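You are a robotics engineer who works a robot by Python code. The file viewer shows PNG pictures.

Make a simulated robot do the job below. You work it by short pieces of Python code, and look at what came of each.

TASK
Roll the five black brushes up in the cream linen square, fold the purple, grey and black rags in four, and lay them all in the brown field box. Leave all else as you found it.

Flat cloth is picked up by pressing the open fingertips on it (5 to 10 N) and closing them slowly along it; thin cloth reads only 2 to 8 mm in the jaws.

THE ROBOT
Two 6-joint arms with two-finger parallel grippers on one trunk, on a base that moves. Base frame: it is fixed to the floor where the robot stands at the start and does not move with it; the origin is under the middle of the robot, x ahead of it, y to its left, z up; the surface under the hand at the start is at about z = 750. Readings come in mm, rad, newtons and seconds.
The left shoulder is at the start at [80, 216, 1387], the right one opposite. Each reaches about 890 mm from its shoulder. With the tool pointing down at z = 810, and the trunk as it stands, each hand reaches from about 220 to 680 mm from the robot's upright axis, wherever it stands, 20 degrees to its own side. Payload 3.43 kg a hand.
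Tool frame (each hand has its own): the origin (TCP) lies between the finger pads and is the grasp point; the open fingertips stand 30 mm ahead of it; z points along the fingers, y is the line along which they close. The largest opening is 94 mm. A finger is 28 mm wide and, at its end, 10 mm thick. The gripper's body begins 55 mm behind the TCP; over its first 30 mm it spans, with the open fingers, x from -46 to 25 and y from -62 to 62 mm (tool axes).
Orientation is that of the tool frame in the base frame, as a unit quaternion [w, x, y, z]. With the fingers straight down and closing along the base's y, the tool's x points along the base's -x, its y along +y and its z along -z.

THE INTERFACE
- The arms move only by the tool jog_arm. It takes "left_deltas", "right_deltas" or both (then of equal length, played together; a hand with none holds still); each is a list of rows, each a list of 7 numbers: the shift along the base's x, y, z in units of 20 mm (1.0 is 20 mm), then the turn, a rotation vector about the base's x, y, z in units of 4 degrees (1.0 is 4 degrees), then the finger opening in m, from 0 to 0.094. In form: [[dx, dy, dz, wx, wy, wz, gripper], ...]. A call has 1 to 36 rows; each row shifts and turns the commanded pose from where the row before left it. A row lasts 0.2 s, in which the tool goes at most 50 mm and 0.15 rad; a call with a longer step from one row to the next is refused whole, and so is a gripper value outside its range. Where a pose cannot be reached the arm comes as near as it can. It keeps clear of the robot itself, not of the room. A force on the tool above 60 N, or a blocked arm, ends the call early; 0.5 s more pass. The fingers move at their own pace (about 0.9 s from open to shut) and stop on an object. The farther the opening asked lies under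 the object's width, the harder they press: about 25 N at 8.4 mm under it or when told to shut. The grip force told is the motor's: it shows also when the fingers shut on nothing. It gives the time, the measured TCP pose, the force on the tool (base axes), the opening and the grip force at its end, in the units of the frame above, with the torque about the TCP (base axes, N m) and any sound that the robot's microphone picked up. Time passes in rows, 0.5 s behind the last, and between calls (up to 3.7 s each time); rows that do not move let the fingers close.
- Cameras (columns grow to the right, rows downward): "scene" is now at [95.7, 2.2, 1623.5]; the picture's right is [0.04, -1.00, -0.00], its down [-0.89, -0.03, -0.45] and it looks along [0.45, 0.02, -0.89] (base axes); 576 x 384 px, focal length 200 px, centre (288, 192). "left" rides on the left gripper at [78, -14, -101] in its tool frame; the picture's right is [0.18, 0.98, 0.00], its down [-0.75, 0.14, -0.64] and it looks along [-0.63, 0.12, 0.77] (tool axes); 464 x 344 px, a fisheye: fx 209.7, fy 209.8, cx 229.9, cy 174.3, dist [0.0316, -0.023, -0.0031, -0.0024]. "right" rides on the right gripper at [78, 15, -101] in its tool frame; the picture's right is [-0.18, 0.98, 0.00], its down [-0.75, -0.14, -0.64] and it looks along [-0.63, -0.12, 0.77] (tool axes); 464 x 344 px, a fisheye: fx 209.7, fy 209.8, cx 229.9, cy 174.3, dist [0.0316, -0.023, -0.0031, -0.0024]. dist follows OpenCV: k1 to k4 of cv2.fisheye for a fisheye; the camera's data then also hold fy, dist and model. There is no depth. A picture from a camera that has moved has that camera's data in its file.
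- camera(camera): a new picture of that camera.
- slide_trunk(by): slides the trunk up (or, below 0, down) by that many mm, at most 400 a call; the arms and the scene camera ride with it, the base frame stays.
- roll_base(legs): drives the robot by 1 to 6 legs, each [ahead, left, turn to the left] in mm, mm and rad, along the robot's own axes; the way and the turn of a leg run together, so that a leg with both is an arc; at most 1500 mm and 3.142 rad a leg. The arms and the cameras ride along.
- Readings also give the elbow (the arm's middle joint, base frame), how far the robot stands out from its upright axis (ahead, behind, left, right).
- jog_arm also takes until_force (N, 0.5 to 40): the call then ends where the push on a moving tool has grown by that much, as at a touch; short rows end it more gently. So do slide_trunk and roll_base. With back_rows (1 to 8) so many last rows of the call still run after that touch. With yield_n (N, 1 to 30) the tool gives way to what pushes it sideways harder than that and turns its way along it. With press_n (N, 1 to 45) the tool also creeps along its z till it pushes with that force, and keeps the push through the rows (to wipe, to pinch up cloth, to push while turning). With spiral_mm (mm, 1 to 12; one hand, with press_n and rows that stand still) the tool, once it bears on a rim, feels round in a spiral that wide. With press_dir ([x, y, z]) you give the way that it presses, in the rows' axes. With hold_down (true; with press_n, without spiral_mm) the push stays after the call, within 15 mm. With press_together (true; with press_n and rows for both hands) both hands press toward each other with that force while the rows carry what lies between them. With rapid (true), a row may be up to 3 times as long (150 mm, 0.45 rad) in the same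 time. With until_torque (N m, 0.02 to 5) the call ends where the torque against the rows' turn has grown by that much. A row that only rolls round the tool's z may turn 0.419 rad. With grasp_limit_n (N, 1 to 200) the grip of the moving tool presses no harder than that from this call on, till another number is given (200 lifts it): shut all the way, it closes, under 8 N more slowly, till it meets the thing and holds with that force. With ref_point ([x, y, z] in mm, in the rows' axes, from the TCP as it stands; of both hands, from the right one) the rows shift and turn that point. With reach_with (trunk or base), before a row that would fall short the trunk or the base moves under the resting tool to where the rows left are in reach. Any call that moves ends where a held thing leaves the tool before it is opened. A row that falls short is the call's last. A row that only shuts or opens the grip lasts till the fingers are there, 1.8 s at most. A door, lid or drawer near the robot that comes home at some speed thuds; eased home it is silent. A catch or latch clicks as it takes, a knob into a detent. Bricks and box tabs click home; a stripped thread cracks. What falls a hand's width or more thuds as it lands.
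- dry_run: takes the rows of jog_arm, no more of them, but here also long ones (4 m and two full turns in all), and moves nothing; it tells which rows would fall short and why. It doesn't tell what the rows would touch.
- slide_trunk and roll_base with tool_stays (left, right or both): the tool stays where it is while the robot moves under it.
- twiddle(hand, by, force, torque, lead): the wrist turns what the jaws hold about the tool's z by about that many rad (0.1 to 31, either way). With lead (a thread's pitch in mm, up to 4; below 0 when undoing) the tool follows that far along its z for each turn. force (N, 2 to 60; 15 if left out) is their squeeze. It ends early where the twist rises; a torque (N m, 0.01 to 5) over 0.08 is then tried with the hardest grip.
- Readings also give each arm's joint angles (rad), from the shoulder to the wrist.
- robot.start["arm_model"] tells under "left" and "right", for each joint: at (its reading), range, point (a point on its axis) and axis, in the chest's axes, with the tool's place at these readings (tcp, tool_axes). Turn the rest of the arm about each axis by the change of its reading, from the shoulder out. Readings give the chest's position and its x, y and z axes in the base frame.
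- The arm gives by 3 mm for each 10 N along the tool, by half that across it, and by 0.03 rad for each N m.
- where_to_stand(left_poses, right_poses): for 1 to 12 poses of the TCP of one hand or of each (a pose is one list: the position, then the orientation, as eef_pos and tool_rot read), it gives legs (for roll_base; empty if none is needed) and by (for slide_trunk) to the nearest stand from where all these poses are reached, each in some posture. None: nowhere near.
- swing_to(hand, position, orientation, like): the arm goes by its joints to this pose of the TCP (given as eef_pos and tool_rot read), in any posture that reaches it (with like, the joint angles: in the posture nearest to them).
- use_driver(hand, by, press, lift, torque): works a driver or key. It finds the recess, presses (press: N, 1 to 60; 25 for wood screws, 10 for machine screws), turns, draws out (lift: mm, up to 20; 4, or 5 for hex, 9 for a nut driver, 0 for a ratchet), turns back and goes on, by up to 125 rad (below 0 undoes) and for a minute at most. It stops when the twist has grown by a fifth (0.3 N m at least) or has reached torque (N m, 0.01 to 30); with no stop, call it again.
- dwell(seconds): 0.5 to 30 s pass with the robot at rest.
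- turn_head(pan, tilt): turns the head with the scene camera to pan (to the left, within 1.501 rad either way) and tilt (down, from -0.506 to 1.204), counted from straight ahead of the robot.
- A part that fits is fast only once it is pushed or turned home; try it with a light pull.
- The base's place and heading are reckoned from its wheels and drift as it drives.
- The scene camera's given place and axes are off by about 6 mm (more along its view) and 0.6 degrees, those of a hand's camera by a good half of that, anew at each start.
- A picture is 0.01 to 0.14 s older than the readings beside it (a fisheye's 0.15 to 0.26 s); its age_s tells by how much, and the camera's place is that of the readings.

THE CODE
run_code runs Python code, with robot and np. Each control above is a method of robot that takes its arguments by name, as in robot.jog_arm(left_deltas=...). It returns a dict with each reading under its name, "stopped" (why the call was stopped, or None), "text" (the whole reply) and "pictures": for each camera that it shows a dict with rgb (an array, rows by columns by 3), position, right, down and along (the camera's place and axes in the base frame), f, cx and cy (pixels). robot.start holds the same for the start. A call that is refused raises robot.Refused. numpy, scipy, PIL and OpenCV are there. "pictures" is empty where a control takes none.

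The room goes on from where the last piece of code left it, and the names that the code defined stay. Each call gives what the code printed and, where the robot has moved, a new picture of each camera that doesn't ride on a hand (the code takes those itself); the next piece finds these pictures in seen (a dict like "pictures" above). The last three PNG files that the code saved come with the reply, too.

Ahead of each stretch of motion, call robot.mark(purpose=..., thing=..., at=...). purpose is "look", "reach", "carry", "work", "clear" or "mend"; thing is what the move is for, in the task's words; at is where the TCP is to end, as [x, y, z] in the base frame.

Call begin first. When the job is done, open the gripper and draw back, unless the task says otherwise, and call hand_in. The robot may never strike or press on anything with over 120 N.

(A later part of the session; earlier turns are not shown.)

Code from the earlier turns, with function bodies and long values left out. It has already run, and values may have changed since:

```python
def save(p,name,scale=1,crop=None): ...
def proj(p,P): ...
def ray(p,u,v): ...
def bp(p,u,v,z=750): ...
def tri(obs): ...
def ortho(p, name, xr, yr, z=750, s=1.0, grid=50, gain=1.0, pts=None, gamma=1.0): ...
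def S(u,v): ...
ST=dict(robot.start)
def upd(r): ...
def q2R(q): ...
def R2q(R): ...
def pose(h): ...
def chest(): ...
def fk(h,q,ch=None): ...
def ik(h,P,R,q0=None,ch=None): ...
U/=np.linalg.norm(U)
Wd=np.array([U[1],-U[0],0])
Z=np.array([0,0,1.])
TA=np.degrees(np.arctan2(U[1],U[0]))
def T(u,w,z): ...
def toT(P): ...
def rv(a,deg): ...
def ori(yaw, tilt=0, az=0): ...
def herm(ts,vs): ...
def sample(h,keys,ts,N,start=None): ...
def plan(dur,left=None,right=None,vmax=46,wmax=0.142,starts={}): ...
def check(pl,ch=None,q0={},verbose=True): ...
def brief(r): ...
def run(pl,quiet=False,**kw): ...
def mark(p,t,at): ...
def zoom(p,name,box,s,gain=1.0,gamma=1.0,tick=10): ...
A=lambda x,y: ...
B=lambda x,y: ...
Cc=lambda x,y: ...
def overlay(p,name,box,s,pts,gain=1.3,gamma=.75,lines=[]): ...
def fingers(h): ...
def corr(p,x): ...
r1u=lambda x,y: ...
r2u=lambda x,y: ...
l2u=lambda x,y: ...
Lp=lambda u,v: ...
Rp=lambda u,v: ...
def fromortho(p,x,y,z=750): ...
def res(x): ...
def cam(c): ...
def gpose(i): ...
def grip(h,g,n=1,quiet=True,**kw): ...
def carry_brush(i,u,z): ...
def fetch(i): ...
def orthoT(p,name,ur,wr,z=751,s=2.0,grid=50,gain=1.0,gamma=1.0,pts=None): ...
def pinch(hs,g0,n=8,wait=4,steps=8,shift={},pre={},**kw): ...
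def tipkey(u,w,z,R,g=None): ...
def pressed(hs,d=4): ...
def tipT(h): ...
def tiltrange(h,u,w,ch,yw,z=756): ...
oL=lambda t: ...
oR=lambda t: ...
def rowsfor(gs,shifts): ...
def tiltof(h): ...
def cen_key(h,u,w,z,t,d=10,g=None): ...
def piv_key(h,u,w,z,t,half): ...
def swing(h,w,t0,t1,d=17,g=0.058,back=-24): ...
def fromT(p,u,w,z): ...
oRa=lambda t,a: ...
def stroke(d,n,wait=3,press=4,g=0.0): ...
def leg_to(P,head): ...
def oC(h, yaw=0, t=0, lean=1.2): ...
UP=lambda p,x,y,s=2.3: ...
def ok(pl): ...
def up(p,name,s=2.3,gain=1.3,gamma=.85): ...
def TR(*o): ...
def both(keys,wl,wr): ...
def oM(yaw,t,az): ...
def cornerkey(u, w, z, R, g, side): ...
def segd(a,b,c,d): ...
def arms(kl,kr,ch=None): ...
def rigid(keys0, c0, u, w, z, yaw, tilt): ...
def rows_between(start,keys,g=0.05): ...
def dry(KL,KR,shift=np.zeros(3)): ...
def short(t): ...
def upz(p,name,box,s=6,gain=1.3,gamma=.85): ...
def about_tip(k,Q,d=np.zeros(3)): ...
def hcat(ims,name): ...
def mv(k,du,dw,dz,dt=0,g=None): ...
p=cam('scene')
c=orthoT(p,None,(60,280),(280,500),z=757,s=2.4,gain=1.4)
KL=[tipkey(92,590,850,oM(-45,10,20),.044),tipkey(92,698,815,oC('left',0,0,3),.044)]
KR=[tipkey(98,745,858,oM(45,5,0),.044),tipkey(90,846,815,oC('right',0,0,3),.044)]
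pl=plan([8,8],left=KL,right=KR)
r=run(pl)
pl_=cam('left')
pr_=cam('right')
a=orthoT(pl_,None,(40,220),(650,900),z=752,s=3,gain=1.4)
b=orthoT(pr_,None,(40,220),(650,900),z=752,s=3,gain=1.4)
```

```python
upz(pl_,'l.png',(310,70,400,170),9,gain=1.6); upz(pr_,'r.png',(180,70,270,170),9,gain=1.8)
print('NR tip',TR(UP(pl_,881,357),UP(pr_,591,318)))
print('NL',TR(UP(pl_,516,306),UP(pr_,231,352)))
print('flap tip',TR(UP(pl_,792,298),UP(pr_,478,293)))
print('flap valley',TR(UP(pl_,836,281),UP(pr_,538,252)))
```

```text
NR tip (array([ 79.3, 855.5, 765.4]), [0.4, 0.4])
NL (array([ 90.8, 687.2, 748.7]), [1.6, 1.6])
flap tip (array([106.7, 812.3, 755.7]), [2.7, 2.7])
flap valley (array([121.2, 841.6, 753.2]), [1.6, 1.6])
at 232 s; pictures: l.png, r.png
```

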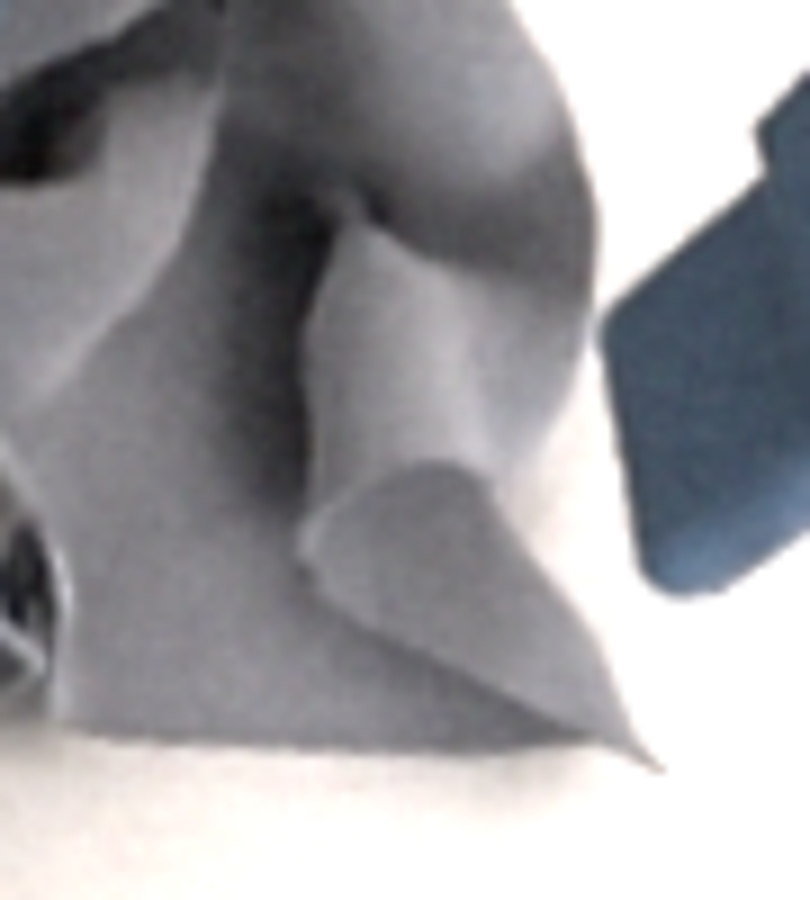

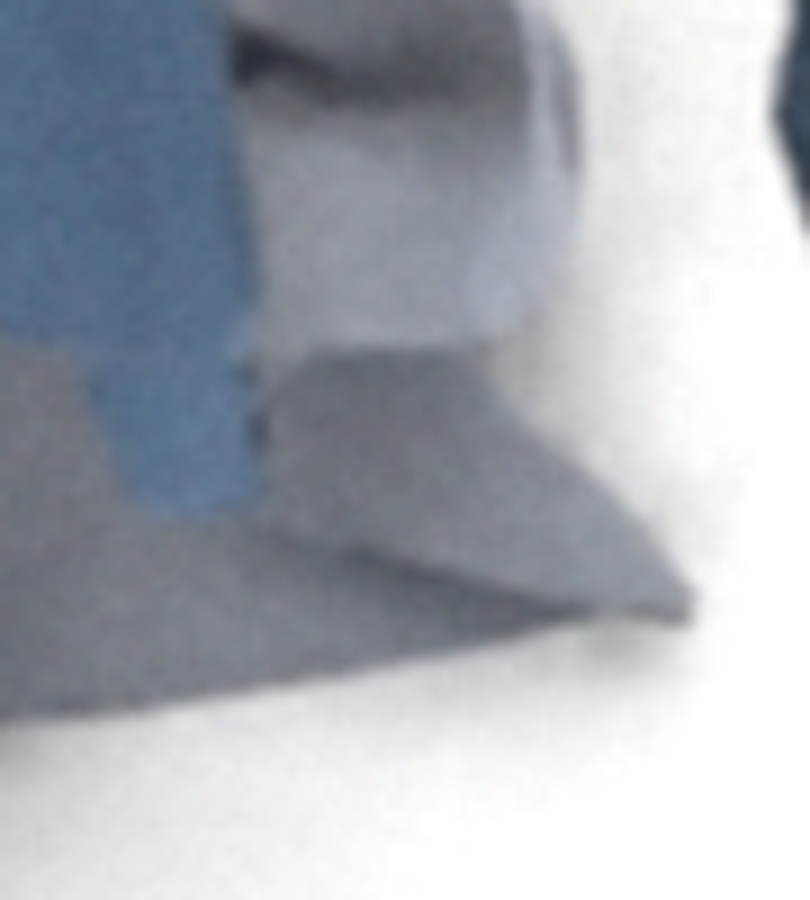

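```python
KL=[tipkey(96,704,780,oC('left',0,0,1.6),.044),tipkey(96.5,706,758,oC('left',0,0,1.2),.044)]
KR=[tipkey(87,842,780,oC('right',0,0,2.5),.044),tipkey(86.5,841,758,oC('right',0,0,1.8),.042)]
pl=plan([3,4],left=KL,right=KR); ok(pl)
mark('reach','grey rag',KL[-1][0]); r=run(pl,quiet=True)
pl_=cam('left'); pr_=cam('right'); upz(pl_,'l.png',(160,40,330,170),6); upz(pr_,'r.png',(150,40,320,170),6,gain=1.6)
print(tipT('left'),tipT('right'))
```

```text
every row is in reach
[ 96.59778058 705.71284688 758.00389622] [ 86.48457129 840.96196645 757.71588796]
at 234 s; pictures: scene, l.png, r.png
```

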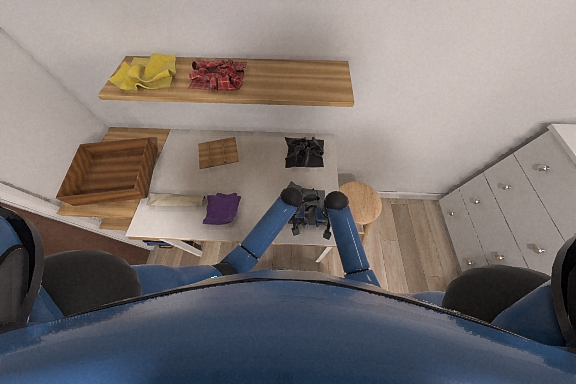

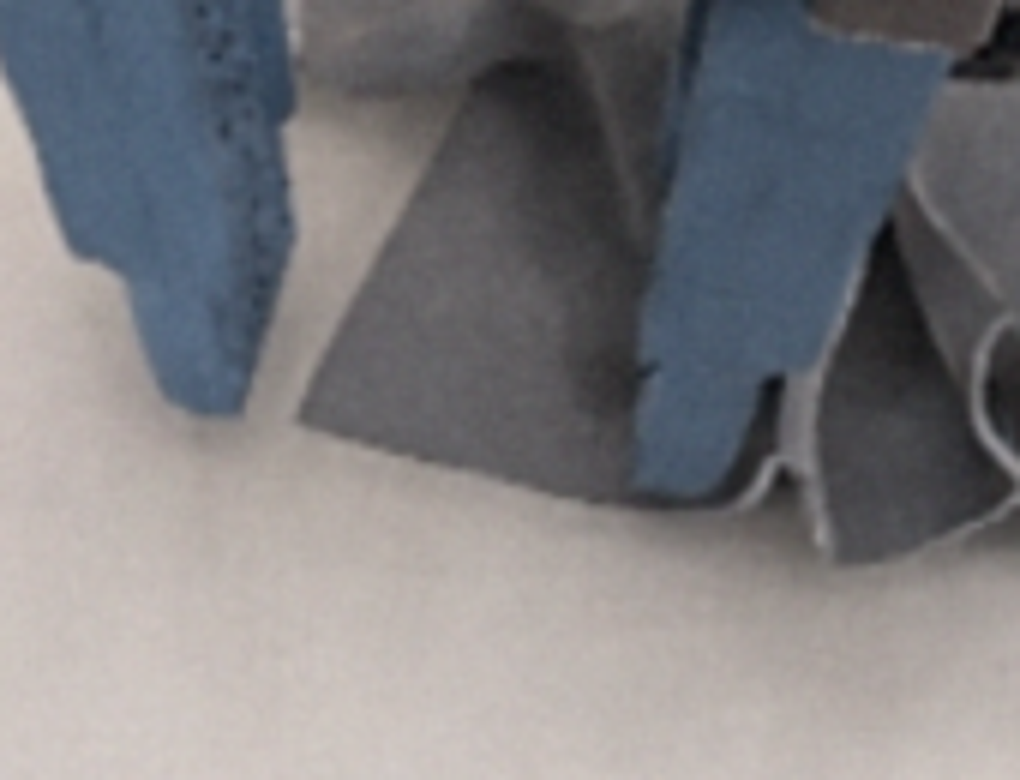

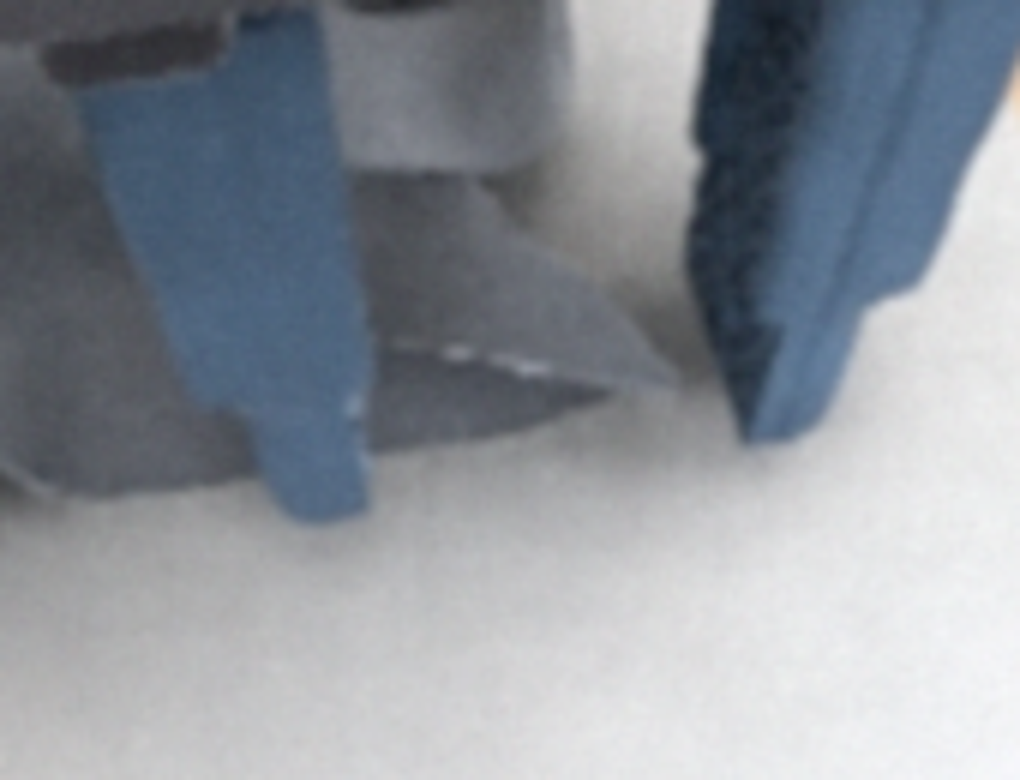

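```python
mark('work','grey rag',pose('left')[0]-7*Z)
r=pinch(['left','right'],{'left':0.044,'right':0.042},n=7,wait=4,steps=7,pre={'right':2*U-1*Wd-3*Z,'left':-3*Z})
pl_=cam('left'); pr_=cam('right'); upz(pl_,'l.png',(160,40,330,170),6); upz(pr_,'r.png',(150,40,320,170),6,gain=1.6)
print(tipT('left'),tipT('right'))
```

```text
stopped=None t=245.5
 left T[ 96.9 707.  781.4] F[2.5, 1.2, 6.7] open 8.1 gf 3.9
 right T[ 89.1 840.7 782.5] F[0.3, -1.1, 7.2] open 8.7 gf 8.0
[ 97.20230315 707.64399614 751.40876705] [ 89.30245365 839.69675919 752.51831181]
at 246 s; pictures: scene, l.png, r.png
```

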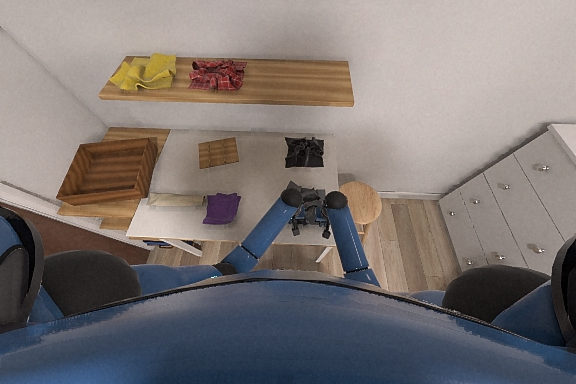

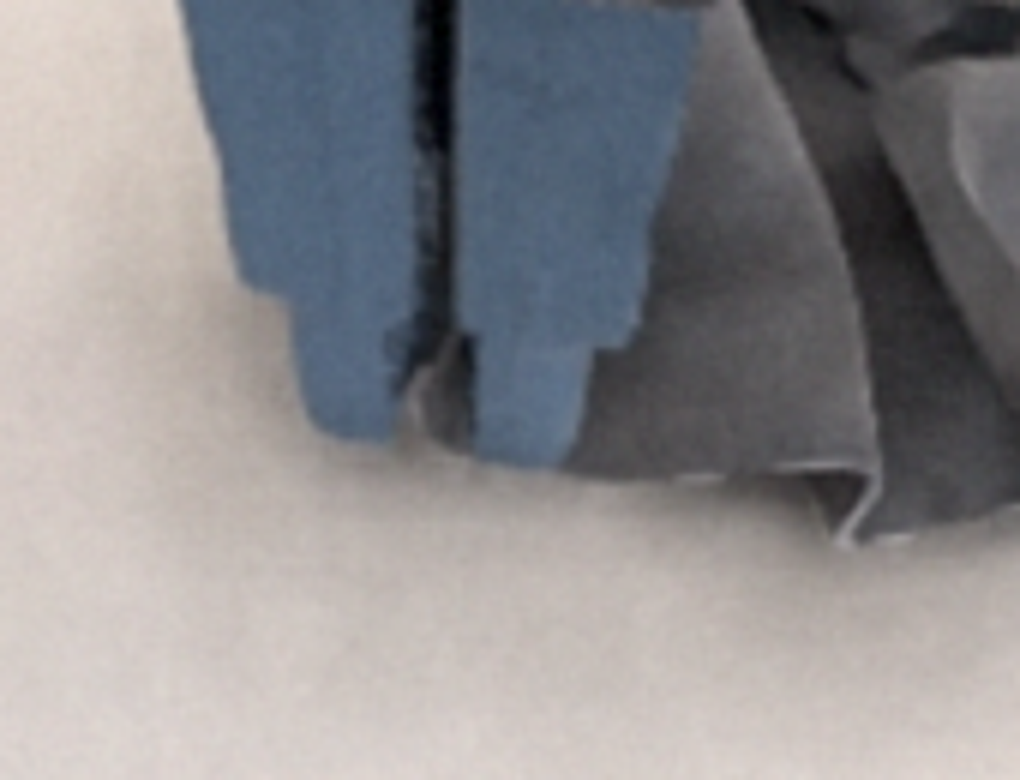

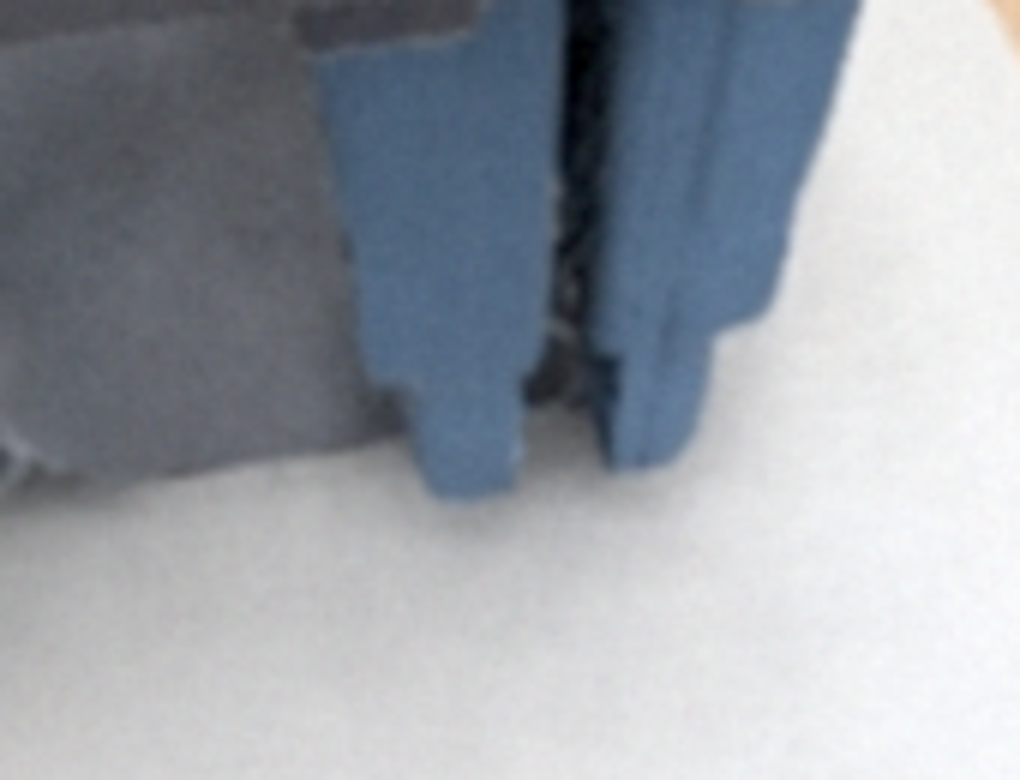

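```python
st=pressed(['left','right'],3)
KL=[tipkey(97,705,775,oC('left',0,1,1),0.0),tipkey(100,670,860,oC('left',0,12,0),0.0),tipkey(105,600,950,oC('left',0,22,0),0.0),tipkey(108,552,985,oC('left',0,24,0),0.0)]
KR=[tipkey(90,842,775,oC('right',0,1,1),0.0),tipkey(97,826,860,oC('right',0,12,0),0.0),tipkey(104,768,950,oC('right',0,22,0),0.0),tipkey(108,724,985,oC('right',0,24,0),0.0)]
pl=plan([3,5,6,5],left=KL,right=KR,starts=st); check(pl); ok(pl)
mark('work','grey rag',KL[-1][0]); r=run(pl)
pl_=cam('left'); pr_=cam('right'); up(pl_,'l.png'); up(pr_,'r.png'); p=cam('scene'); zoom(p,'s.png',(190,130,370,260),5,gain=1.2)
print(tipT('left'),tipT('right'))
```

```text
left rows 19 ikerr 0.0 shelf 250 elbow z 1003 maxdq 0.09 q5min 1.59 qend [-0.27 -0.15  0.    2.5  -0.12 -1.94  0.21]
right rows 19 ikerr 0.0 shelf 258 elbow z 1003 maxdq 0.07 q5min 1.61 qend [-0.71  0.02  0.    2.31 -0.3  -2.    0.54]
every row is in reach
stopped=None t=249.7
 left T[  95.2  550.5 1011.3] F[1.9, -0.4, -1.4] open 2.3 gf 20.8
 right T[  95.   724.1 1013. ] F[0.3, -3.0, -0.2] open 2.8 gf 23.7
[107.10778296 550.26750772 983.77860283] [106.97324352 724.16381886 985.51286984]
at 250 s; pictures: scene, l.png, r.png, s.png
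```

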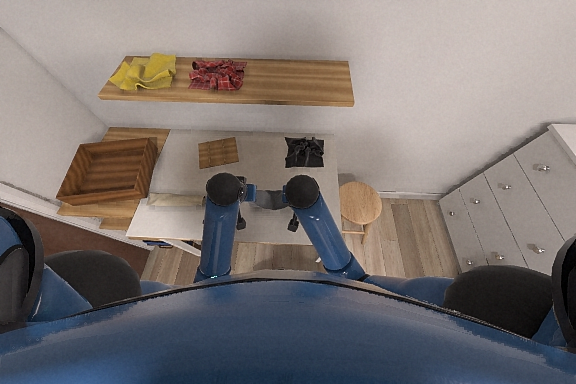

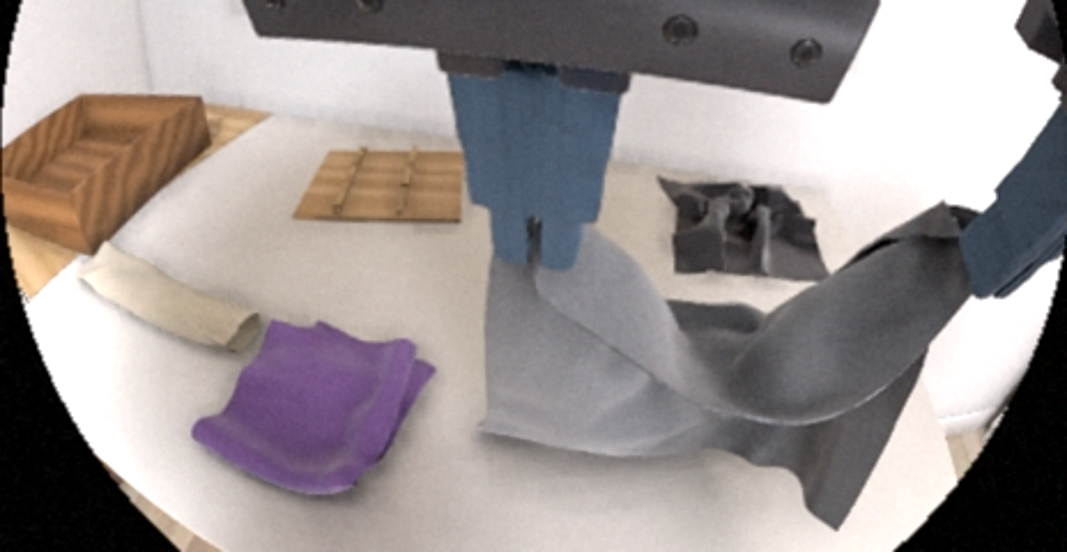

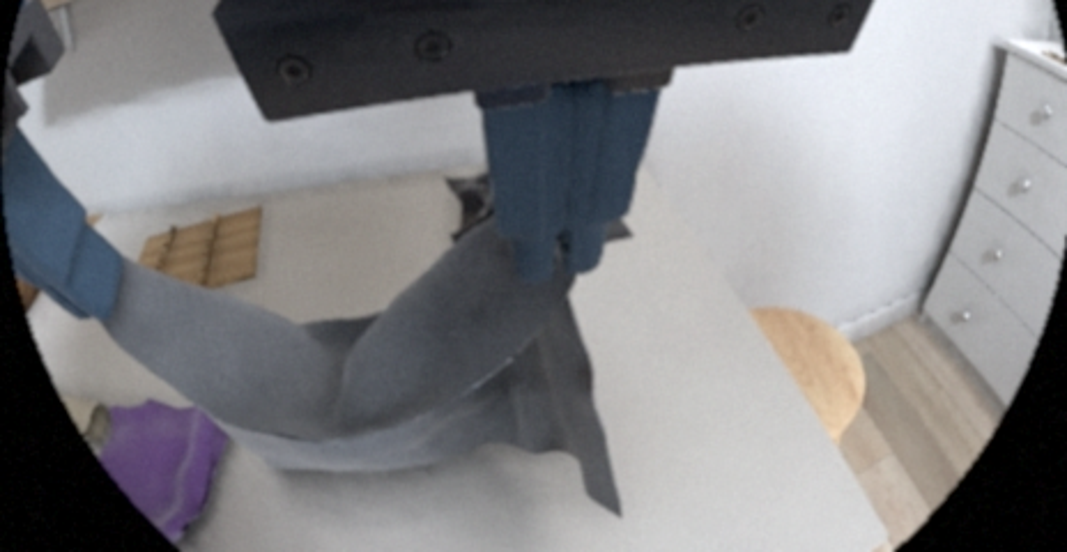

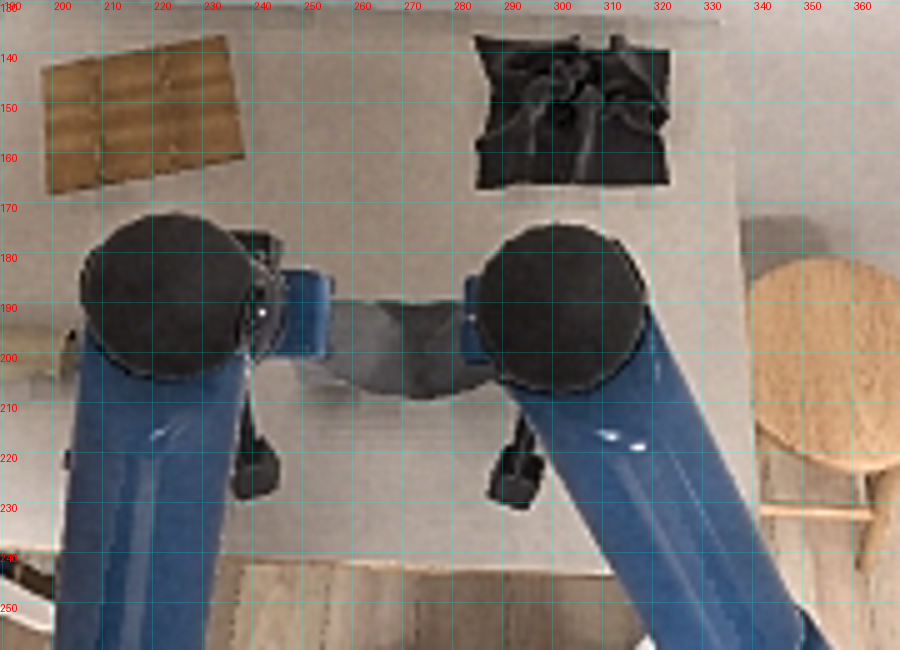

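```python
from scipy.optimize import least_squares
from scipy.interpolate import CubicSpline
def fitedge(obs,A,B,n=3,sag=np.array([0,0,-30.])):
    # obs: list of (picture, [(u,v),...]); A,B end points (base)
    t=np.linspace(0,1,n+2); x0=np.array([A*(1-s)+B*s+sag*4*s*(1-s) for s in t[1:-1]])
    def curve(x): return CubicSpline(t,np.vstack([A,x.reshape(-1,3),B]))(np.linspace(0,1,200))
    def f(x):
        C=curve(x); r=[]
        for p,pts in obs:
            uv=proj(p,C)
            for q in pts: r.append(np.linalg.norm(uv-np.array(q),axis=1).min())
        seg=np.linalg.norm(np.diff(np.vstack([A,x.reshape(-1,3),B]),axis=0),axis=1)
        return np.r_[r,0.1*(seg-seg.mean())]
    s=least_squares(f,x0.ravel(),diff_step=1e-3,x_scale=5); C=curve(s.x)
    return np.linalg.norm(np.diff(C,axis=0),axis=1).sum(),np.array([toT(c) for c in C[::33]]).round(),np.abs(s.fun).max()
def U2(p,L): return (p,[UP(p,x,y)[1:] for x,y in L])
def tipedge(h,d=10): P,R=pose(h); return P+30*R[:,2]+d*R[:,0]
obs=[U2(pl_,[(600,338),(660,380),(720,412),(790,425),(850,410),(900,372),(945,325)]),U2(pr_,[(135,355),(185,395),(240,425),(310,440),(380,428),(450,397),(510,358),(550,318)]),(p,[(258,206),(265,208.5),(273,209),(281,207.5)])]
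print(fitedge(obs,tipedge('left',12),tipedge('right',2)))
print('BR',TR(UP(pl_,836,529),UP(pr_,620,516)),'BL',TR(UP(pl_,481,427),UP(pr_,272,467)))
```

```text
(np.float64(237.09401956937575), array([[ 96., 550., 979.],
       [ 89., 578., 953.],
       [ 76., 611., 944.],
       [ 73., 650., 942.],
       [ 90., 692., 941.],
       [109., 723., 950.],
       [106., 725., 983.]]), np.float64(1.7743510016887591))
BR (array([ 83.8, 749.7, 795.6]), [0.9, 0.9]) BL (array([160.6, 514.1, 761.6]), [0.0, 0.0])
at 250 s; pictures: none, as the robot has not moved
```

```python
upz(pl_,'l.png',(280,60,464,240),5.5,gain=1.7); upz(pr_,'r.png',(120,60,300,240),5.5,gain=1.9)
```

```text
at 250 s; pictures: l.png, r.png
```

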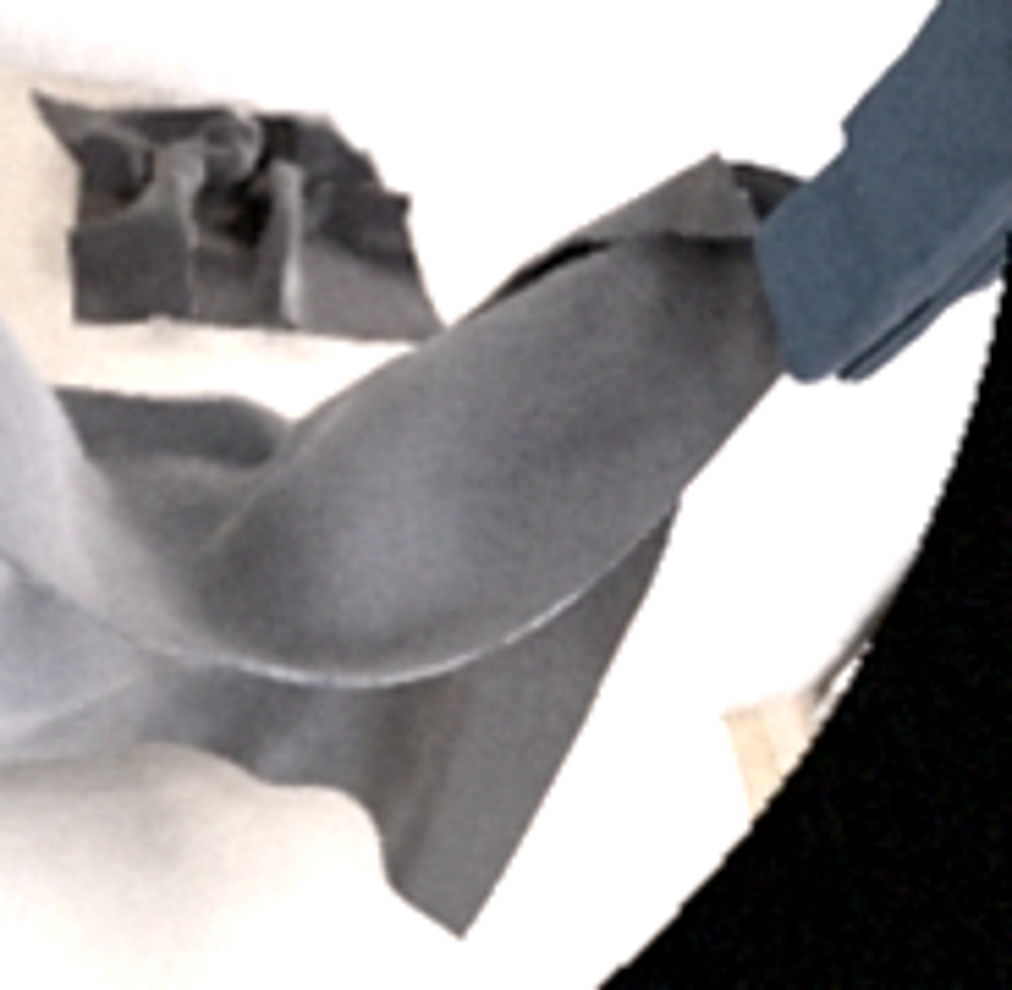

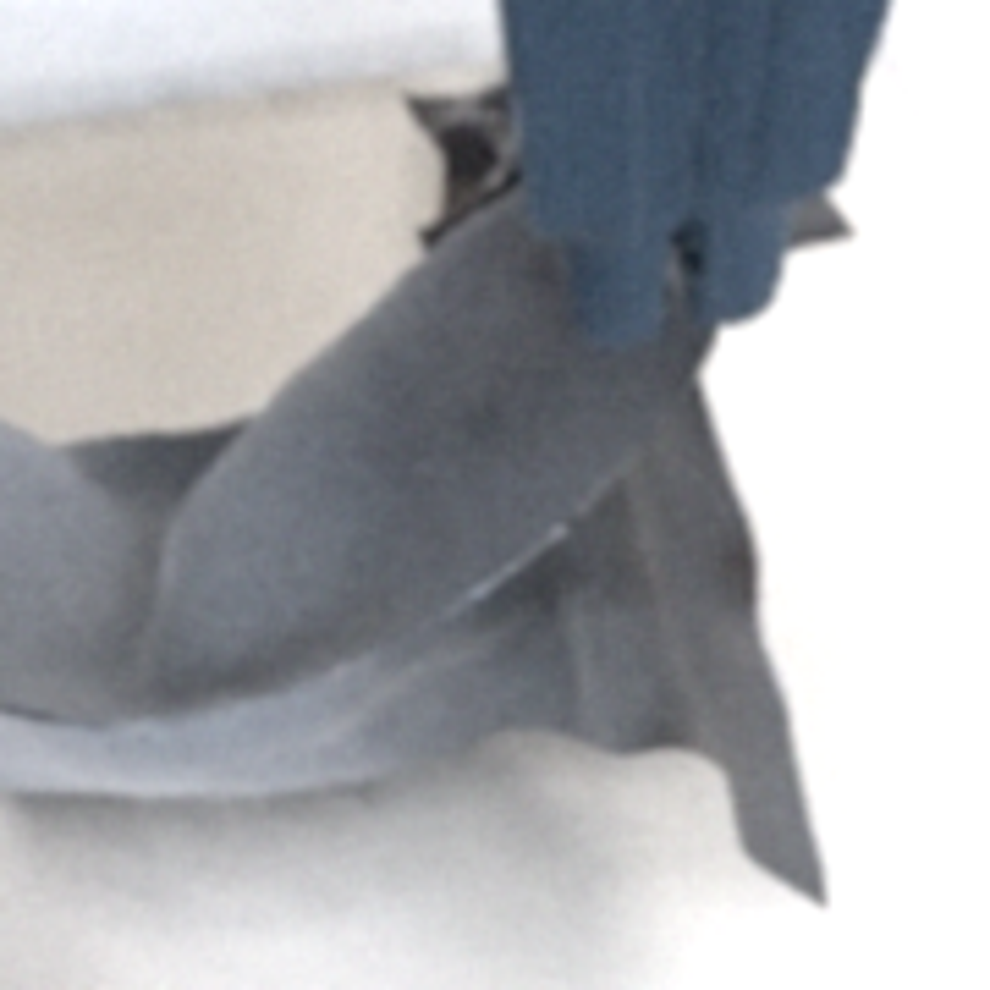

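```python
KL=[tipkey(100,534,985,oC('left',0,24,0),0.0)]
KR=[tipkey(100,738,972,oC('right',0,24,0),0.0)]
pl=plan([4],left=KL,right=KR); ok(pl)
mark('work','grey rag',KL[-1][0]); r=run(pl)
pl_=cam('left'); pr_=cam('right'); up(pl_,'l.png',gain=1.5); up(pr_,'r.png',gain=1.6); p=cam('scene'); zoom(p,'s.png',(190,130,370,260),5,gain=1.2)
print(tipT('left'),tipT('right'))
```

```text
every row is in reach
stopped=None t=251.5
 left T[  88.5  534.6 1012.3] F[1.3, -1.1, -2.6] open 2.3 gf 20.7
 right T[ 87.7 738.3 999.2] F[0.9, -1.1, 0.9] open 2.8 gf 23.6
[100.63836899 534.57304593 984.88373206] [ 99.86280064 738.37701375 971.78551142]
at 252 s; pictures: scene, l.png, r.png, s.png
```

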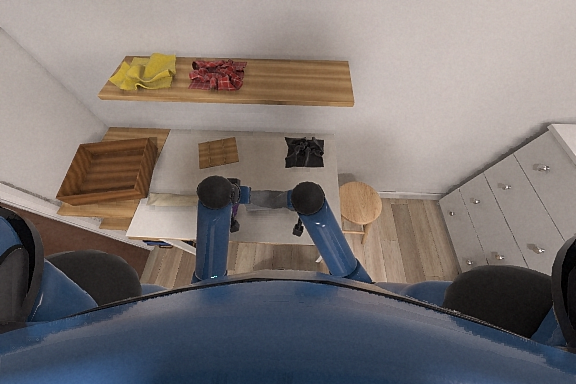

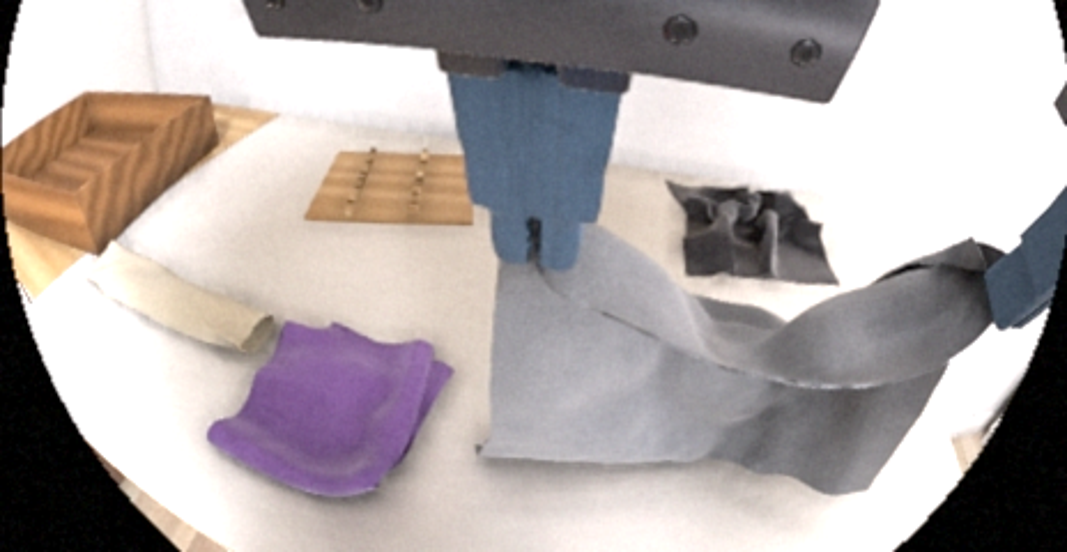

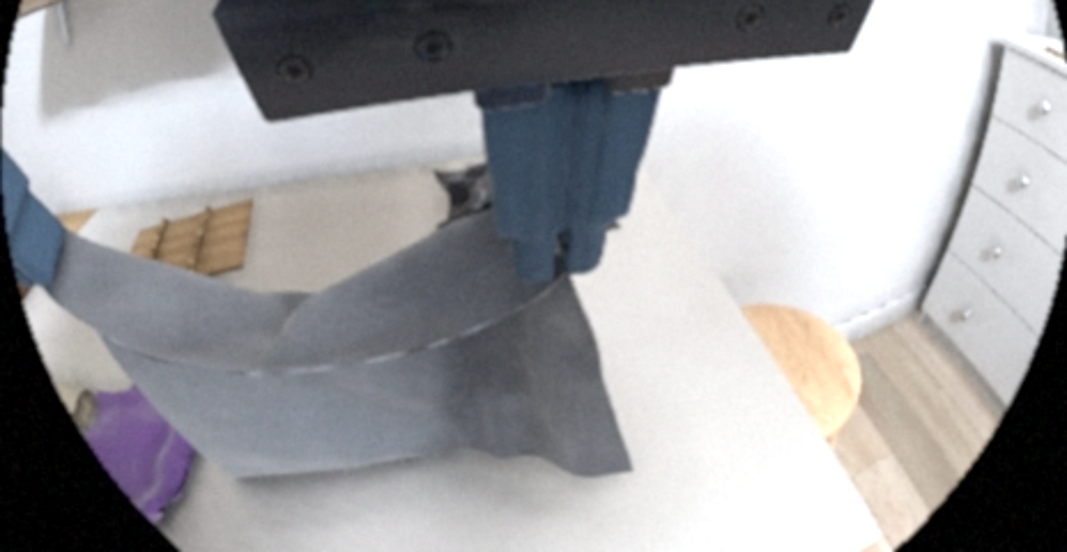

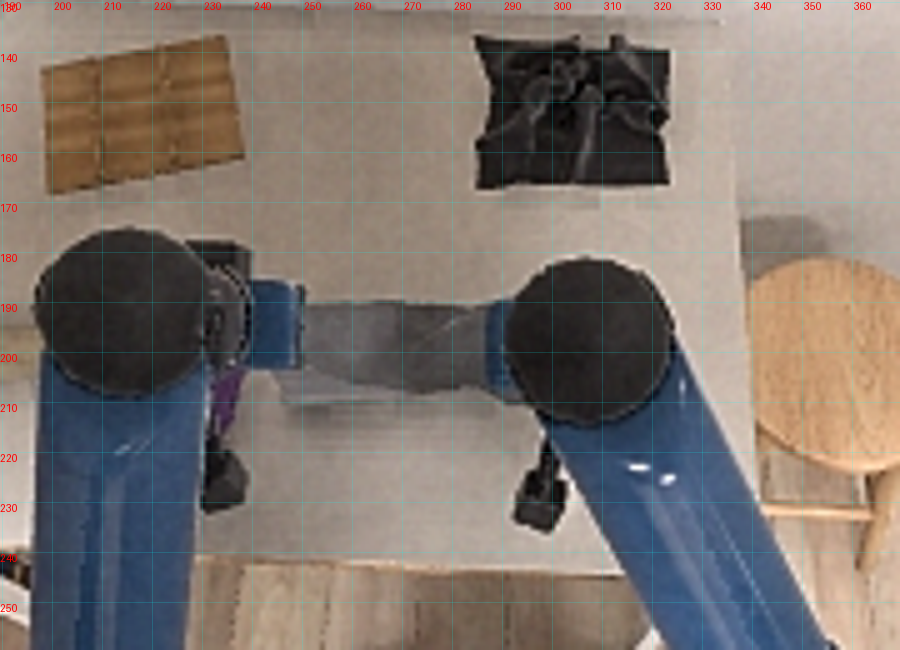

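```python
obs=[U2(pl_,[(606,314),(670,342),(720,363),(790,384),(860,387),(920,374),(970,345)]),U2(pr_,[(110,340),(170,362),(255,374),(340,366),(410,351),(475,328),(530,300)])]
print(fitedge(obs,tipedge('left',12),tipedge('right',2),n=2))
print('BR',TR(UP(pl_,868,488),UP(pr_,632,469)),'BL',TR(UP(pl_,481,456),UP(pr_,240,477)),TR(UP(pl_,481,456),UP(pr_,240,477),(p,246,210)))
print('mid',TR(UP(pl_,712,458),UP(pr_,455,450)))
upz(pl_,'l.png',(180,140,400,240),5,gain=1.2); upz(pr_,'r.png',(80,140,300,240),5,gain=1.4)
```

```text
(np.float64(221.10147102151763), array([[ 90., 535., 980.],
       [ 80., 559., 971.],
       [ 77., 597., 960.],
       [ 78., 641., 951.],
       [ 83., 684., 947.],
       [ 90., 719., 953.],
       [ 98., 738., 970.]]), np.float64(3.049243936262539))
BR (array([110.5, 778.8, 783.5]), [2.7, 2.7]) BL (array([139.8, 504.8, 753.2]), [1.7, 1.7]) (array([141.8, 500. , 749. ]), [4.4, 2.5, 5.7])
mid (array([162.3, 670.8, 752.1]), [0.1, 0.1])
at 252 s; pictures: l.png, r.png
```

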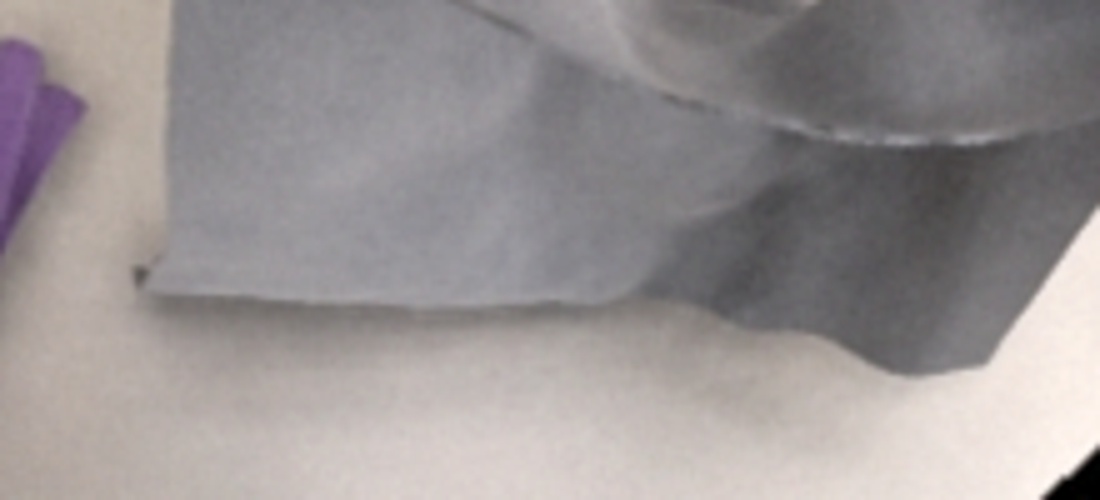

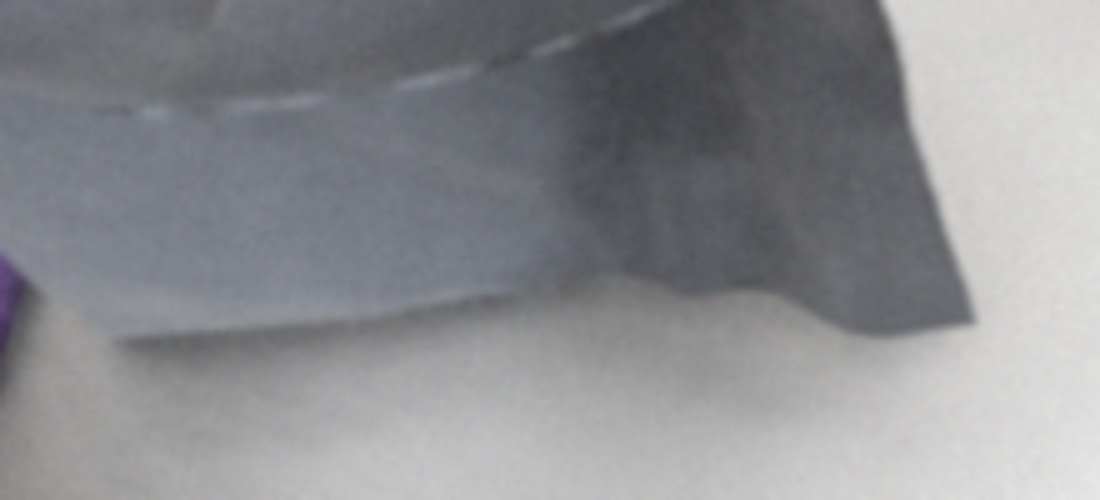

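```python
wl,wr=534,741
L=[(98,1020,13),(104,1006,12),(122,986,11),(208,910,7),(298,832,2),(258,812,0),(200,788,0)]
R_=[(98,990,13),(104,974,12),(122,952,11),(208,876,7),(298,802,2),(266,792,0),(222,782,0)]
KL=[tipkey(u,wl,z,oC('left',0,t,0)) for u,z,t in L]; KR=[tipkey(u,wr,z,oC('right',0,t,0)) for u,z,t in R_]
pl=plan([4,2.5,2,5,5,3.5,4],left=KL,right=KR); check(pl); ok(pl)
mark('work','grey rag',KL[-1][0]); r=run(pl)
pl_=cam('left'); pr_=cam('right'); up(pl_,'l.png',gain=1.3); up(pr_,'r.png',gain=1.5); p=cam('scene')
a=orthoT(pl_,None,(60,360),(460,820),z=752,s=1.5,gain=1.2); b=orthoT(pr_,None,(60,360),(460,820),z=752,s=1.5,gain=1.4); c=orthoT(p,None,(60,360),(460,820),z=752,s=1.5,gain=1.3); hcat([a,c,b],'o.png')
print(tipT('left'),tipT('right'))
```

```text
left rows 26 ikerr 42.6 shelf 50 elbow z 1003 maxdq 0.15 q5min 1.69 qend [-0.11  0.16  0.    1.54 -0.   -1.71  0.11]
right rows 26 ikerr 30.5 shelf 70 elbow z 1004 maxdq 0.16 q5min 1.54 qend [-0.39  0.33  0.    1.3   0.   -1.63  0.39]
left hand would fall short: row 2, 3, 4 (row 2: joint 3, 5 at its end (1 is at the shoulder); short by 11.0 mm and 0.052 rad; another posture of the arm reaches the last pose; with reach_with the robot looks for a place from which the rows are in reach)
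right hand would fall short: row 2, 3, 4 (row 2: joint 5 at its end (1 is at the shoulder); short by 6.0 mm and 0.052 rad; another posture of the arm reaches the last pose; with reach_with the robot looks for a place from which the rows are in reach)
Traceback (most recent call last):
  File "code99", line 5, in <module>
    pl=plan([4,2.5,2,5,5,3.5,4],left=KL,right=KR); check(pl); ok(pl)
                                                              ~~^^^^
  File "code61", line 5, in ok
    t=robot.dry_run(**{h+'_deltas':o[0][:36] for h,o in pl.items()})['text']; print(t); assert 'every row' in t
                                                                                               ^^^^^^^^^^^^^^^^
AssertionError
at 253 s; pictures: scene
```

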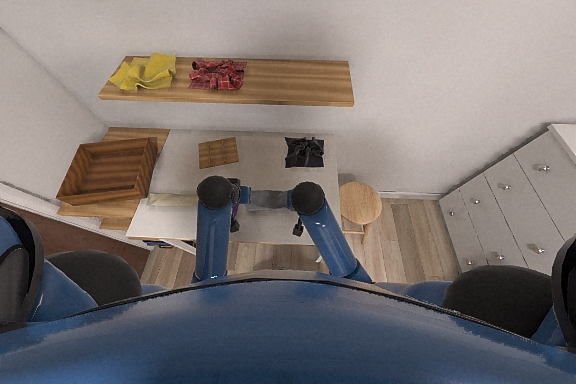

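```python
c,C=chest()
L=[(106,1008,23),(124,986,20),(208,910,11),(298,832,3),(258,812,0),(200,788,0)]
R_=[(106,982,23),(124,954,20),(208,876,11),(298,802,3),(266,792,0),(222,782,0)]
KL=[tipkey(u,wl,z,oC('left',0,t,0)) for u,z,t in L]; KR=[tipkey(u,wr,z,oC('right',0,t,0)) for u,z,t in R_]
t=dry(KL,KR,35*Z); print(short(t)); assert 'every row' in t
mark('work','grey rag',pose('left')[0]+35*Z)
r=upd(robot.slide_trunk(by=35)); brief(r); print(chest()[0])
pl_=cam('left'); pr_=cam('right'); up(pl_,'l.png',gain=1.3); up(pr_,'r.png',gain=1.5)
```

```text
every row is in reach
stopped=None t=253.6
 left T[  88.1  534.6 1046.7] F[-0.1, -0.3, -1.0] open 2.3 gf 19.9
 right T[  88.   738.  1033.9] F[0.8, -1.2, 0.1] open 2.8 gf 23.5
[-114.9 -575.7 1402.4]
at 254 s; pictures: scene, l.png, r.png
```

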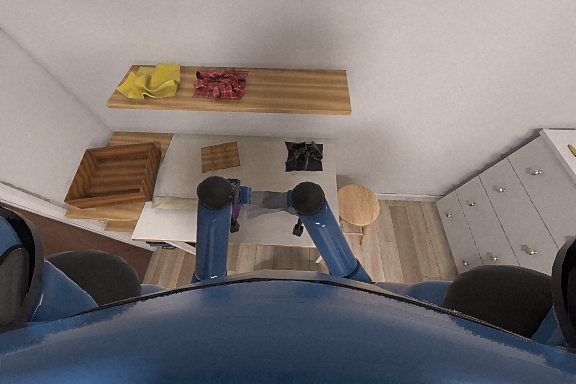

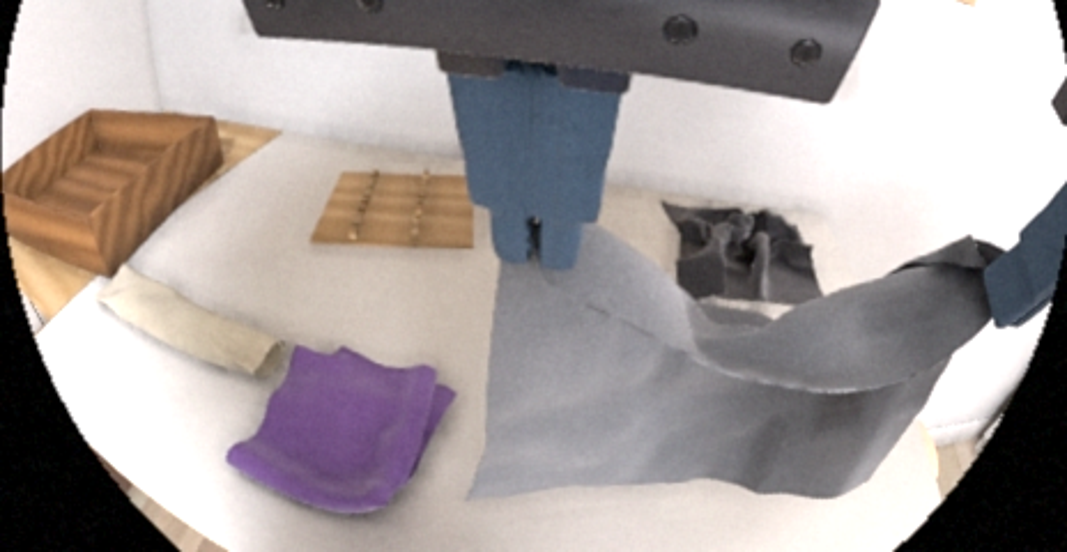

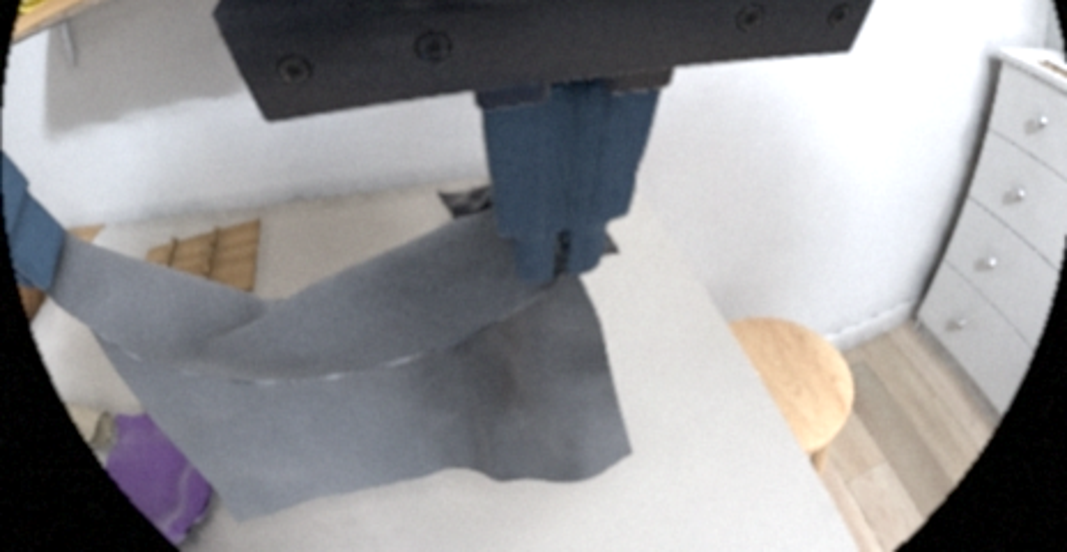

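```python
print('BL',TR(UP(pl_,466,499),UP(pr_,240,521)),'BR',TR(UP(pl_,868,478),UP(pr_,632,452)))
print('mid',TR(UP(pl_,705,478),UP(pr_,455,467)),'r1',TR(UP(pl_,768,494),UP(pr_,505,481)),'r2',TR(UP(pl_,830,497),UP(pr_,580,481)))
print(tipT('left'),tipT('right'))
```

```text
BL (array([107.8, 501.9, 774.3]), [0.8, 0.8]) BR (array([121.1, 782.2, 817.2]), [1.0, 1.0])
mid (array([150.9, 668.2, 778. ]), [2.1, 2.1]) r1 (array([121.7, 703.1, 806.8]), [0.9, 0.9]) r2 (array([110.3, 747.2, 814.8]), [0.7, 0.7])
[ 100.24236523  534.62944647 1019.28373206] [ 100.216504    738.02361039 1006.48551142]
at 254 s; pictures: none, as the robot has not moved
```

```python
L=[(106,1004,23),(124,980,20),(208,903,11),(298,826,3),(258,808,0),(200,786,0)]
R_=[(104,963,23),(120,937,20),(203,862,11),(288,794,3),(260,788,0),(220,780,0)]
KL=[tipkey(u,wl,z,oC('left',0,t,0)) for u,z,t in L]; KR=[tipkey(u,wr-2,z,oC('right',0,t,0)) for u,z,t in R_]
pl=plan([4,2.5,5,5,3.5,4],left=KL,right=KR); check(pl); ok(pl)
mark('work','grey rag',KL[-1][0]); r=run(pl)
pl_=cam('left'); pr_=cam('right'); up(pl_,'l.png',gain=1.3); up(pr_,'r.png',gain=1.5); p=cam('scene')
a=orthoT(pl_,None,(60,360),(460,820),z=752,s=1.5,gain=1.2); b=orthoT(pr_,None,(60,360),(460,820),z=752,s=1.5,gain=1.4); c=orthoT(p,None,(60,360),(460,820),z=752,s=1.5,gain=1.3); hcat([a,c,b],'o.png')
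print(tipT('left'),tipT('right'))
```

```text
left rows 24 ikerr 0.0 shelf 58 elbow z 1038 maxdq 0.16 q5min 1.55 qend [-0.11  0.17  0.    1.42 -0.   -1.59  0.11]
right rows 24 ikerr 0.0 shelf 86 elbow z 1038 maxdq 0.17 q5min 1.4 qend [-0.4   0.34  0.    1.17  0.   -1.51  0.4 ]
every row is in reach
stopped=None t=260.8
 left T[200.2 533.6 816.7] F[2.1, 0.6, -2.0] open 2.3 gf 20.7
 right T[219.6 739.2 810.6] F[1.6, -1.0, 1.0] open 2.8 gf 23.8
[200.37456342 533.82838057 786.70120077] [219.81302564 739.32443711 780.60077939]
at 261 s; pictures: scene, l.png, r.png, o.png
```

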